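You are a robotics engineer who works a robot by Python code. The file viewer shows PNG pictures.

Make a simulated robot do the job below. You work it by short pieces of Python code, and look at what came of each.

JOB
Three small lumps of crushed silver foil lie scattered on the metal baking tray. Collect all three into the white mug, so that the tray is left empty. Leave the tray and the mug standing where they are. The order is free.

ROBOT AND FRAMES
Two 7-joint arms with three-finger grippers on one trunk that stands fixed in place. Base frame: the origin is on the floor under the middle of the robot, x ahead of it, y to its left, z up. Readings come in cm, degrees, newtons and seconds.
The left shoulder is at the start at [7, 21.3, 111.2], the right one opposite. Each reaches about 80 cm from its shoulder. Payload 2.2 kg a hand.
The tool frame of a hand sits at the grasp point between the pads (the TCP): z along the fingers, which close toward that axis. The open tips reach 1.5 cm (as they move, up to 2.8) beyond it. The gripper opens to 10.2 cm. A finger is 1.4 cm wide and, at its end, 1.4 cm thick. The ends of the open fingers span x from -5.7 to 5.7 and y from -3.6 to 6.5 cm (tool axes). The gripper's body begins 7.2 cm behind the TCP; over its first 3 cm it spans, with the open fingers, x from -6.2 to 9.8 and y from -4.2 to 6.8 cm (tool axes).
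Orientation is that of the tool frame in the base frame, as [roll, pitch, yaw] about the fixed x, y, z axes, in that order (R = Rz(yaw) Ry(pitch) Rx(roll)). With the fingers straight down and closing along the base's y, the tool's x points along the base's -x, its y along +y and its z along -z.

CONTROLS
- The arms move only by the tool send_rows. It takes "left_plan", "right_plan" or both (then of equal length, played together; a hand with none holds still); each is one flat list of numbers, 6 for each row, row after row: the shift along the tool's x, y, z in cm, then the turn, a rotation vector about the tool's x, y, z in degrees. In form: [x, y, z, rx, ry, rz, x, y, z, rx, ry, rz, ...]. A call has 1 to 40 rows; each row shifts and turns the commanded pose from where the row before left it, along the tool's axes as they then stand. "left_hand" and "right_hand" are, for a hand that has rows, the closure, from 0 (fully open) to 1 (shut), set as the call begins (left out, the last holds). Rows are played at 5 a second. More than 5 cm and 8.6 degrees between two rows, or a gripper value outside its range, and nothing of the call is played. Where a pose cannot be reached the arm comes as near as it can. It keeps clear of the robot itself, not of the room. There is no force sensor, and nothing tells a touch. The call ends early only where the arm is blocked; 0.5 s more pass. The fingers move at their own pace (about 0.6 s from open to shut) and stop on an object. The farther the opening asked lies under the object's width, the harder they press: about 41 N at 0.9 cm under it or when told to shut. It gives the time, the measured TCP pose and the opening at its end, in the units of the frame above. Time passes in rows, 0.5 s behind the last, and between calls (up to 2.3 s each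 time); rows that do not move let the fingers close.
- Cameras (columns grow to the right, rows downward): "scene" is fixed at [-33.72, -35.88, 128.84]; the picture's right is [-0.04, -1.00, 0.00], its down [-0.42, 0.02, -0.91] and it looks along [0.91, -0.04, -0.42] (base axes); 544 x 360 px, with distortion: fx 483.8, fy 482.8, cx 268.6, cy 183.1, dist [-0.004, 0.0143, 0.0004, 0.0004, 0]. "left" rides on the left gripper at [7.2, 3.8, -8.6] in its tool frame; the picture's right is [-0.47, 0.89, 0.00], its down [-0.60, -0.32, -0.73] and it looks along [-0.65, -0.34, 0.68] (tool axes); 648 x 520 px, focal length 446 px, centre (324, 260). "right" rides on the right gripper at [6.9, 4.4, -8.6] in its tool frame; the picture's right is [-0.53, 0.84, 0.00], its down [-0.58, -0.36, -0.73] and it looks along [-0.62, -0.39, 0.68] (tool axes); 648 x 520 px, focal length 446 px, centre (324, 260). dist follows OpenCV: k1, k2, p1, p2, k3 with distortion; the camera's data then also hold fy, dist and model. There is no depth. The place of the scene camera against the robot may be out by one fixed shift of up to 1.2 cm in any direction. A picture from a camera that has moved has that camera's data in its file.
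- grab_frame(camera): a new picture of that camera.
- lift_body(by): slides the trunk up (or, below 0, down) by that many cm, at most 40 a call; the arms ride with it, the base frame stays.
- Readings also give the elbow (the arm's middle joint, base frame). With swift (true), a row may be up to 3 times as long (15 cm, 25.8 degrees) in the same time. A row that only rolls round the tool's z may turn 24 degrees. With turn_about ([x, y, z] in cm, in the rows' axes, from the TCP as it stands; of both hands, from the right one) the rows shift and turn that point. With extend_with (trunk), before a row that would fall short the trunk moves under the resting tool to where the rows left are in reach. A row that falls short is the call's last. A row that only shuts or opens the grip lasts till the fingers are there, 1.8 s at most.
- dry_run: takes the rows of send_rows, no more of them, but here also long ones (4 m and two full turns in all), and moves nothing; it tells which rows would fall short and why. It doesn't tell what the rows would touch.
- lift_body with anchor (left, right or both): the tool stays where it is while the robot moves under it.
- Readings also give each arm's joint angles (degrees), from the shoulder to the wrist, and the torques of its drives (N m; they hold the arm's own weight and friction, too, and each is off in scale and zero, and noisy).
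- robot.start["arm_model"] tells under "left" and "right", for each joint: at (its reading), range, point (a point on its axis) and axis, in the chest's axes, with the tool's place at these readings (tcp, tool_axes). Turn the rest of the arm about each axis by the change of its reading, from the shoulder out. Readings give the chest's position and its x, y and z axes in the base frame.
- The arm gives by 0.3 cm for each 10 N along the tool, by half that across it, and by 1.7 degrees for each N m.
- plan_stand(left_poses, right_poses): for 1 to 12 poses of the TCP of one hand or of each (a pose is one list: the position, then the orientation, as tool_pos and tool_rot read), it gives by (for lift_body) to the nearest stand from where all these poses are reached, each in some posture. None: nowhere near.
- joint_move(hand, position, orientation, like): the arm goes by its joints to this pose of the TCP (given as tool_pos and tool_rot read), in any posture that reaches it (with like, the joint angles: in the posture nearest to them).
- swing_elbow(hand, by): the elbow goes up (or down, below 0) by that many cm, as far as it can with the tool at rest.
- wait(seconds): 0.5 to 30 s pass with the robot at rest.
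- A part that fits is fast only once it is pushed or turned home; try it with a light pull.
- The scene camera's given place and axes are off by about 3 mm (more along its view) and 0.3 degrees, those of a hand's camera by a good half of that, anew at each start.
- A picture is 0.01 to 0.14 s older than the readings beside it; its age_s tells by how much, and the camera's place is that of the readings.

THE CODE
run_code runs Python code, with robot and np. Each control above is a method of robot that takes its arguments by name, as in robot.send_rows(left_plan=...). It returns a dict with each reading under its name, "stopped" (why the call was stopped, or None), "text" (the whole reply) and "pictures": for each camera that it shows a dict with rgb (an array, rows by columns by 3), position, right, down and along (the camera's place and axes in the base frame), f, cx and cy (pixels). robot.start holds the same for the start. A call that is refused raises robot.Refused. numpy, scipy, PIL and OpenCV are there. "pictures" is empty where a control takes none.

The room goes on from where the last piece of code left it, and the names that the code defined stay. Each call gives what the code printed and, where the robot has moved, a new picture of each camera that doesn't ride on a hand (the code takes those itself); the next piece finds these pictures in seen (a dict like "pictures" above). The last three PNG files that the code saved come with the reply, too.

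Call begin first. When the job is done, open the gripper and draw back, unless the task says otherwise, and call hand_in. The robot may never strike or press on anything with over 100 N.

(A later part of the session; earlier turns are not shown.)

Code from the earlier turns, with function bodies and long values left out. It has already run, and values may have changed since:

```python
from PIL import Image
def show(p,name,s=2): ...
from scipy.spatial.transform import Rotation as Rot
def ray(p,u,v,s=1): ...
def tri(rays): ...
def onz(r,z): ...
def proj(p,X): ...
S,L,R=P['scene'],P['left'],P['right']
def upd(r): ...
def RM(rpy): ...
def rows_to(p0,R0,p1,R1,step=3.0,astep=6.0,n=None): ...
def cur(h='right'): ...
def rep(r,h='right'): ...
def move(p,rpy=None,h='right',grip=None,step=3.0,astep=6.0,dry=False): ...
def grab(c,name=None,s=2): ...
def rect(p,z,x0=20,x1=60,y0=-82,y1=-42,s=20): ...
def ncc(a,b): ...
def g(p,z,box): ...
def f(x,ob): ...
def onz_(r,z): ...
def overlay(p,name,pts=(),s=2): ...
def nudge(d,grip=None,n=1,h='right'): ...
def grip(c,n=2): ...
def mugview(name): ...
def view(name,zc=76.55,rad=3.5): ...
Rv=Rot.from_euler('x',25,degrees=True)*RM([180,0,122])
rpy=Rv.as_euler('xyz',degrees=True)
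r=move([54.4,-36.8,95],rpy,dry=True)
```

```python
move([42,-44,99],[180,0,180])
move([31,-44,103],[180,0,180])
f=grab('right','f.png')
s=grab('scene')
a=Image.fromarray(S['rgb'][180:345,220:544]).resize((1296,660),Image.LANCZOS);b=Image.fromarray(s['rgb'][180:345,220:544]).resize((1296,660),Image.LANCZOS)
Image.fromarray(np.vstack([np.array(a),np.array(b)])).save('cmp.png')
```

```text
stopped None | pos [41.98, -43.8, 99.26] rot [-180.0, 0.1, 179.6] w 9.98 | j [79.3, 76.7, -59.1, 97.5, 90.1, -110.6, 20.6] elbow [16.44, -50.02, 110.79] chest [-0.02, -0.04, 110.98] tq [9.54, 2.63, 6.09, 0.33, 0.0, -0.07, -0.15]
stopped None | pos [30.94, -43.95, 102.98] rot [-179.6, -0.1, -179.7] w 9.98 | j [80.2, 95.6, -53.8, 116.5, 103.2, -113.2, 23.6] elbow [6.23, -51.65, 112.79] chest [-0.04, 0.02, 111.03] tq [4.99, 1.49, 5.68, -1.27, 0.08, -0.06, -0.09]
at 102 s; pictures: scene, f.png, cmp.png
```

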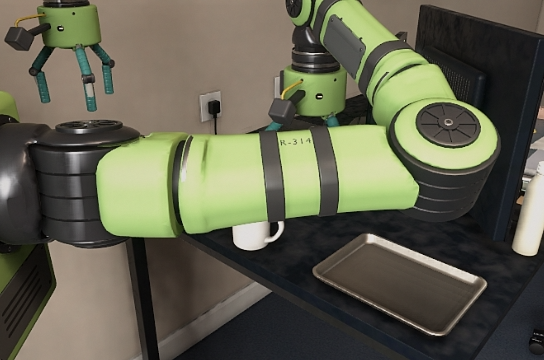

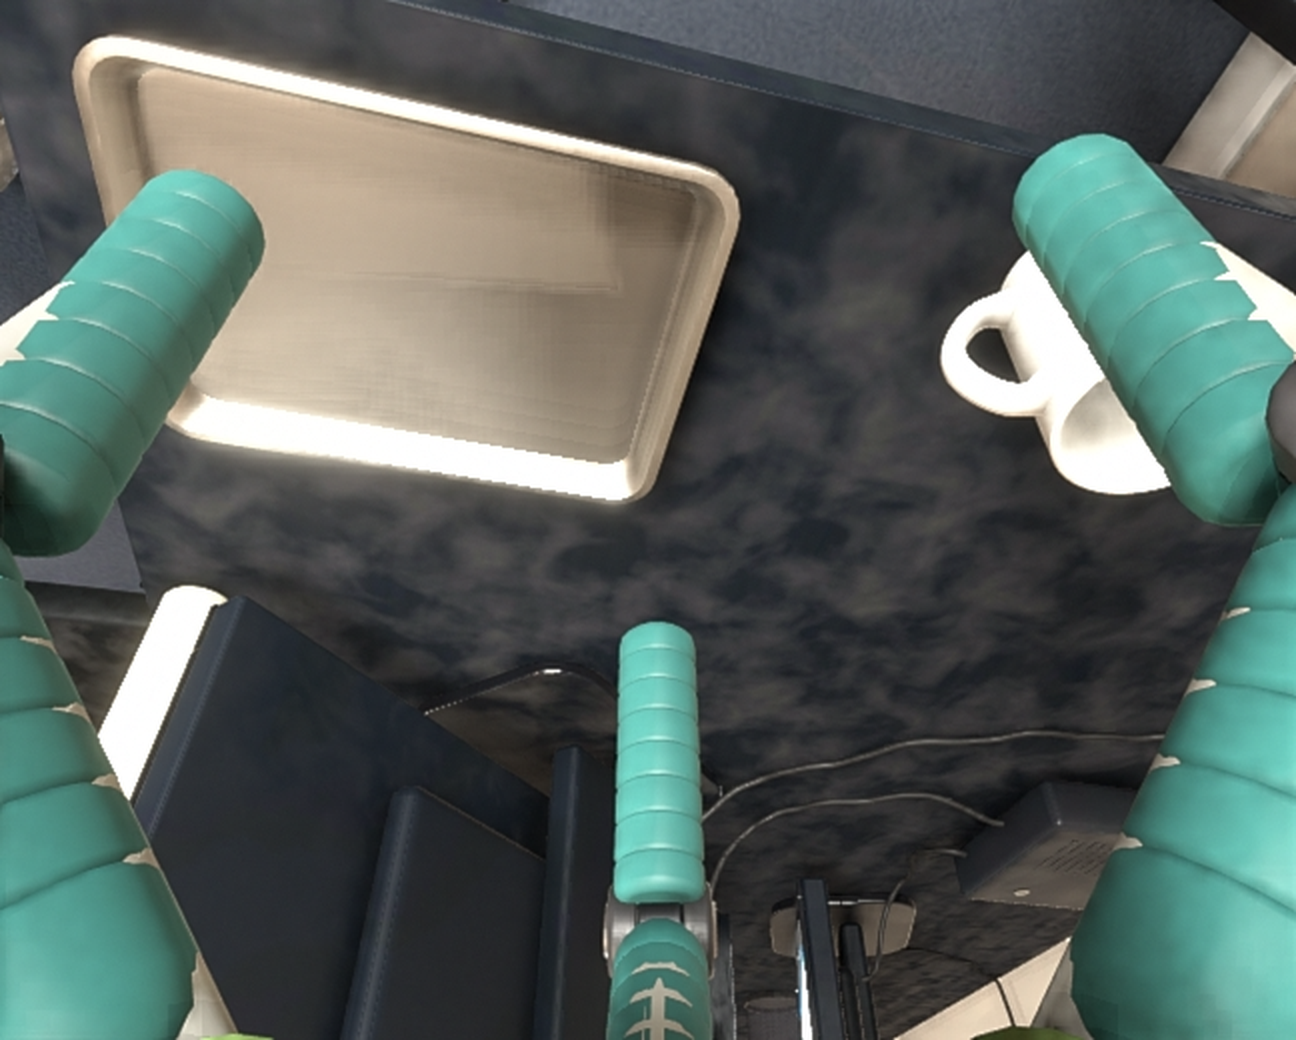

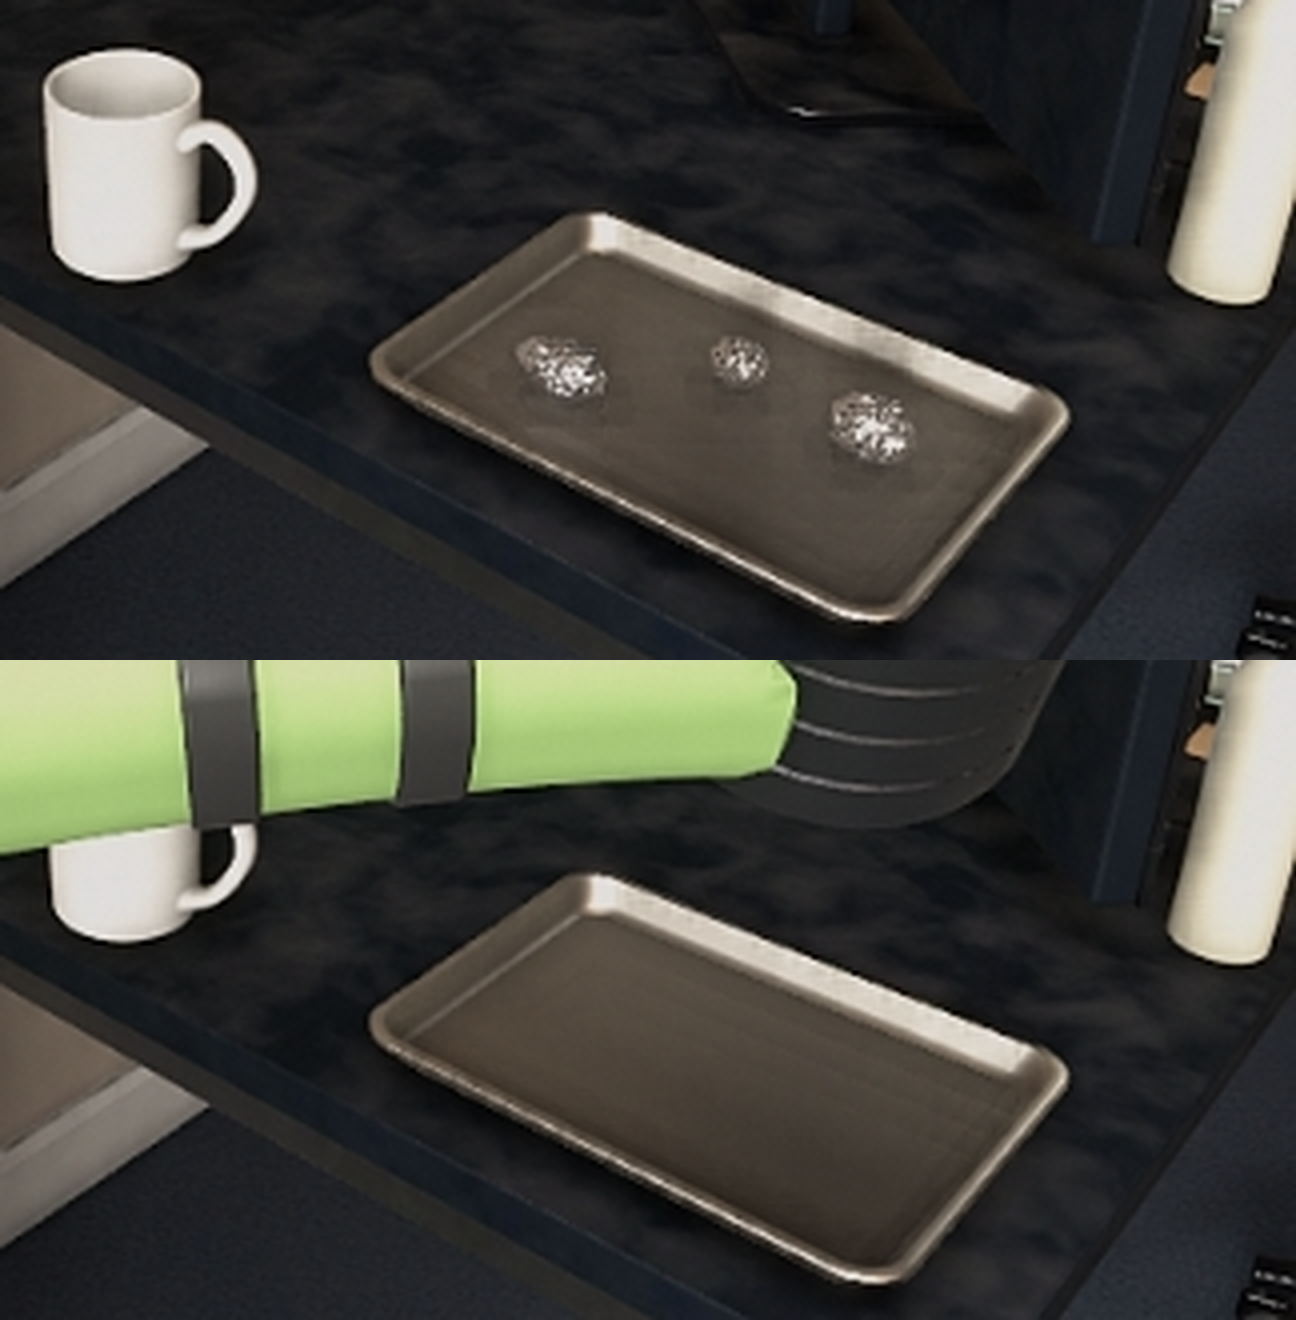

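Request:
hand_in()

```text
Handed in.
```

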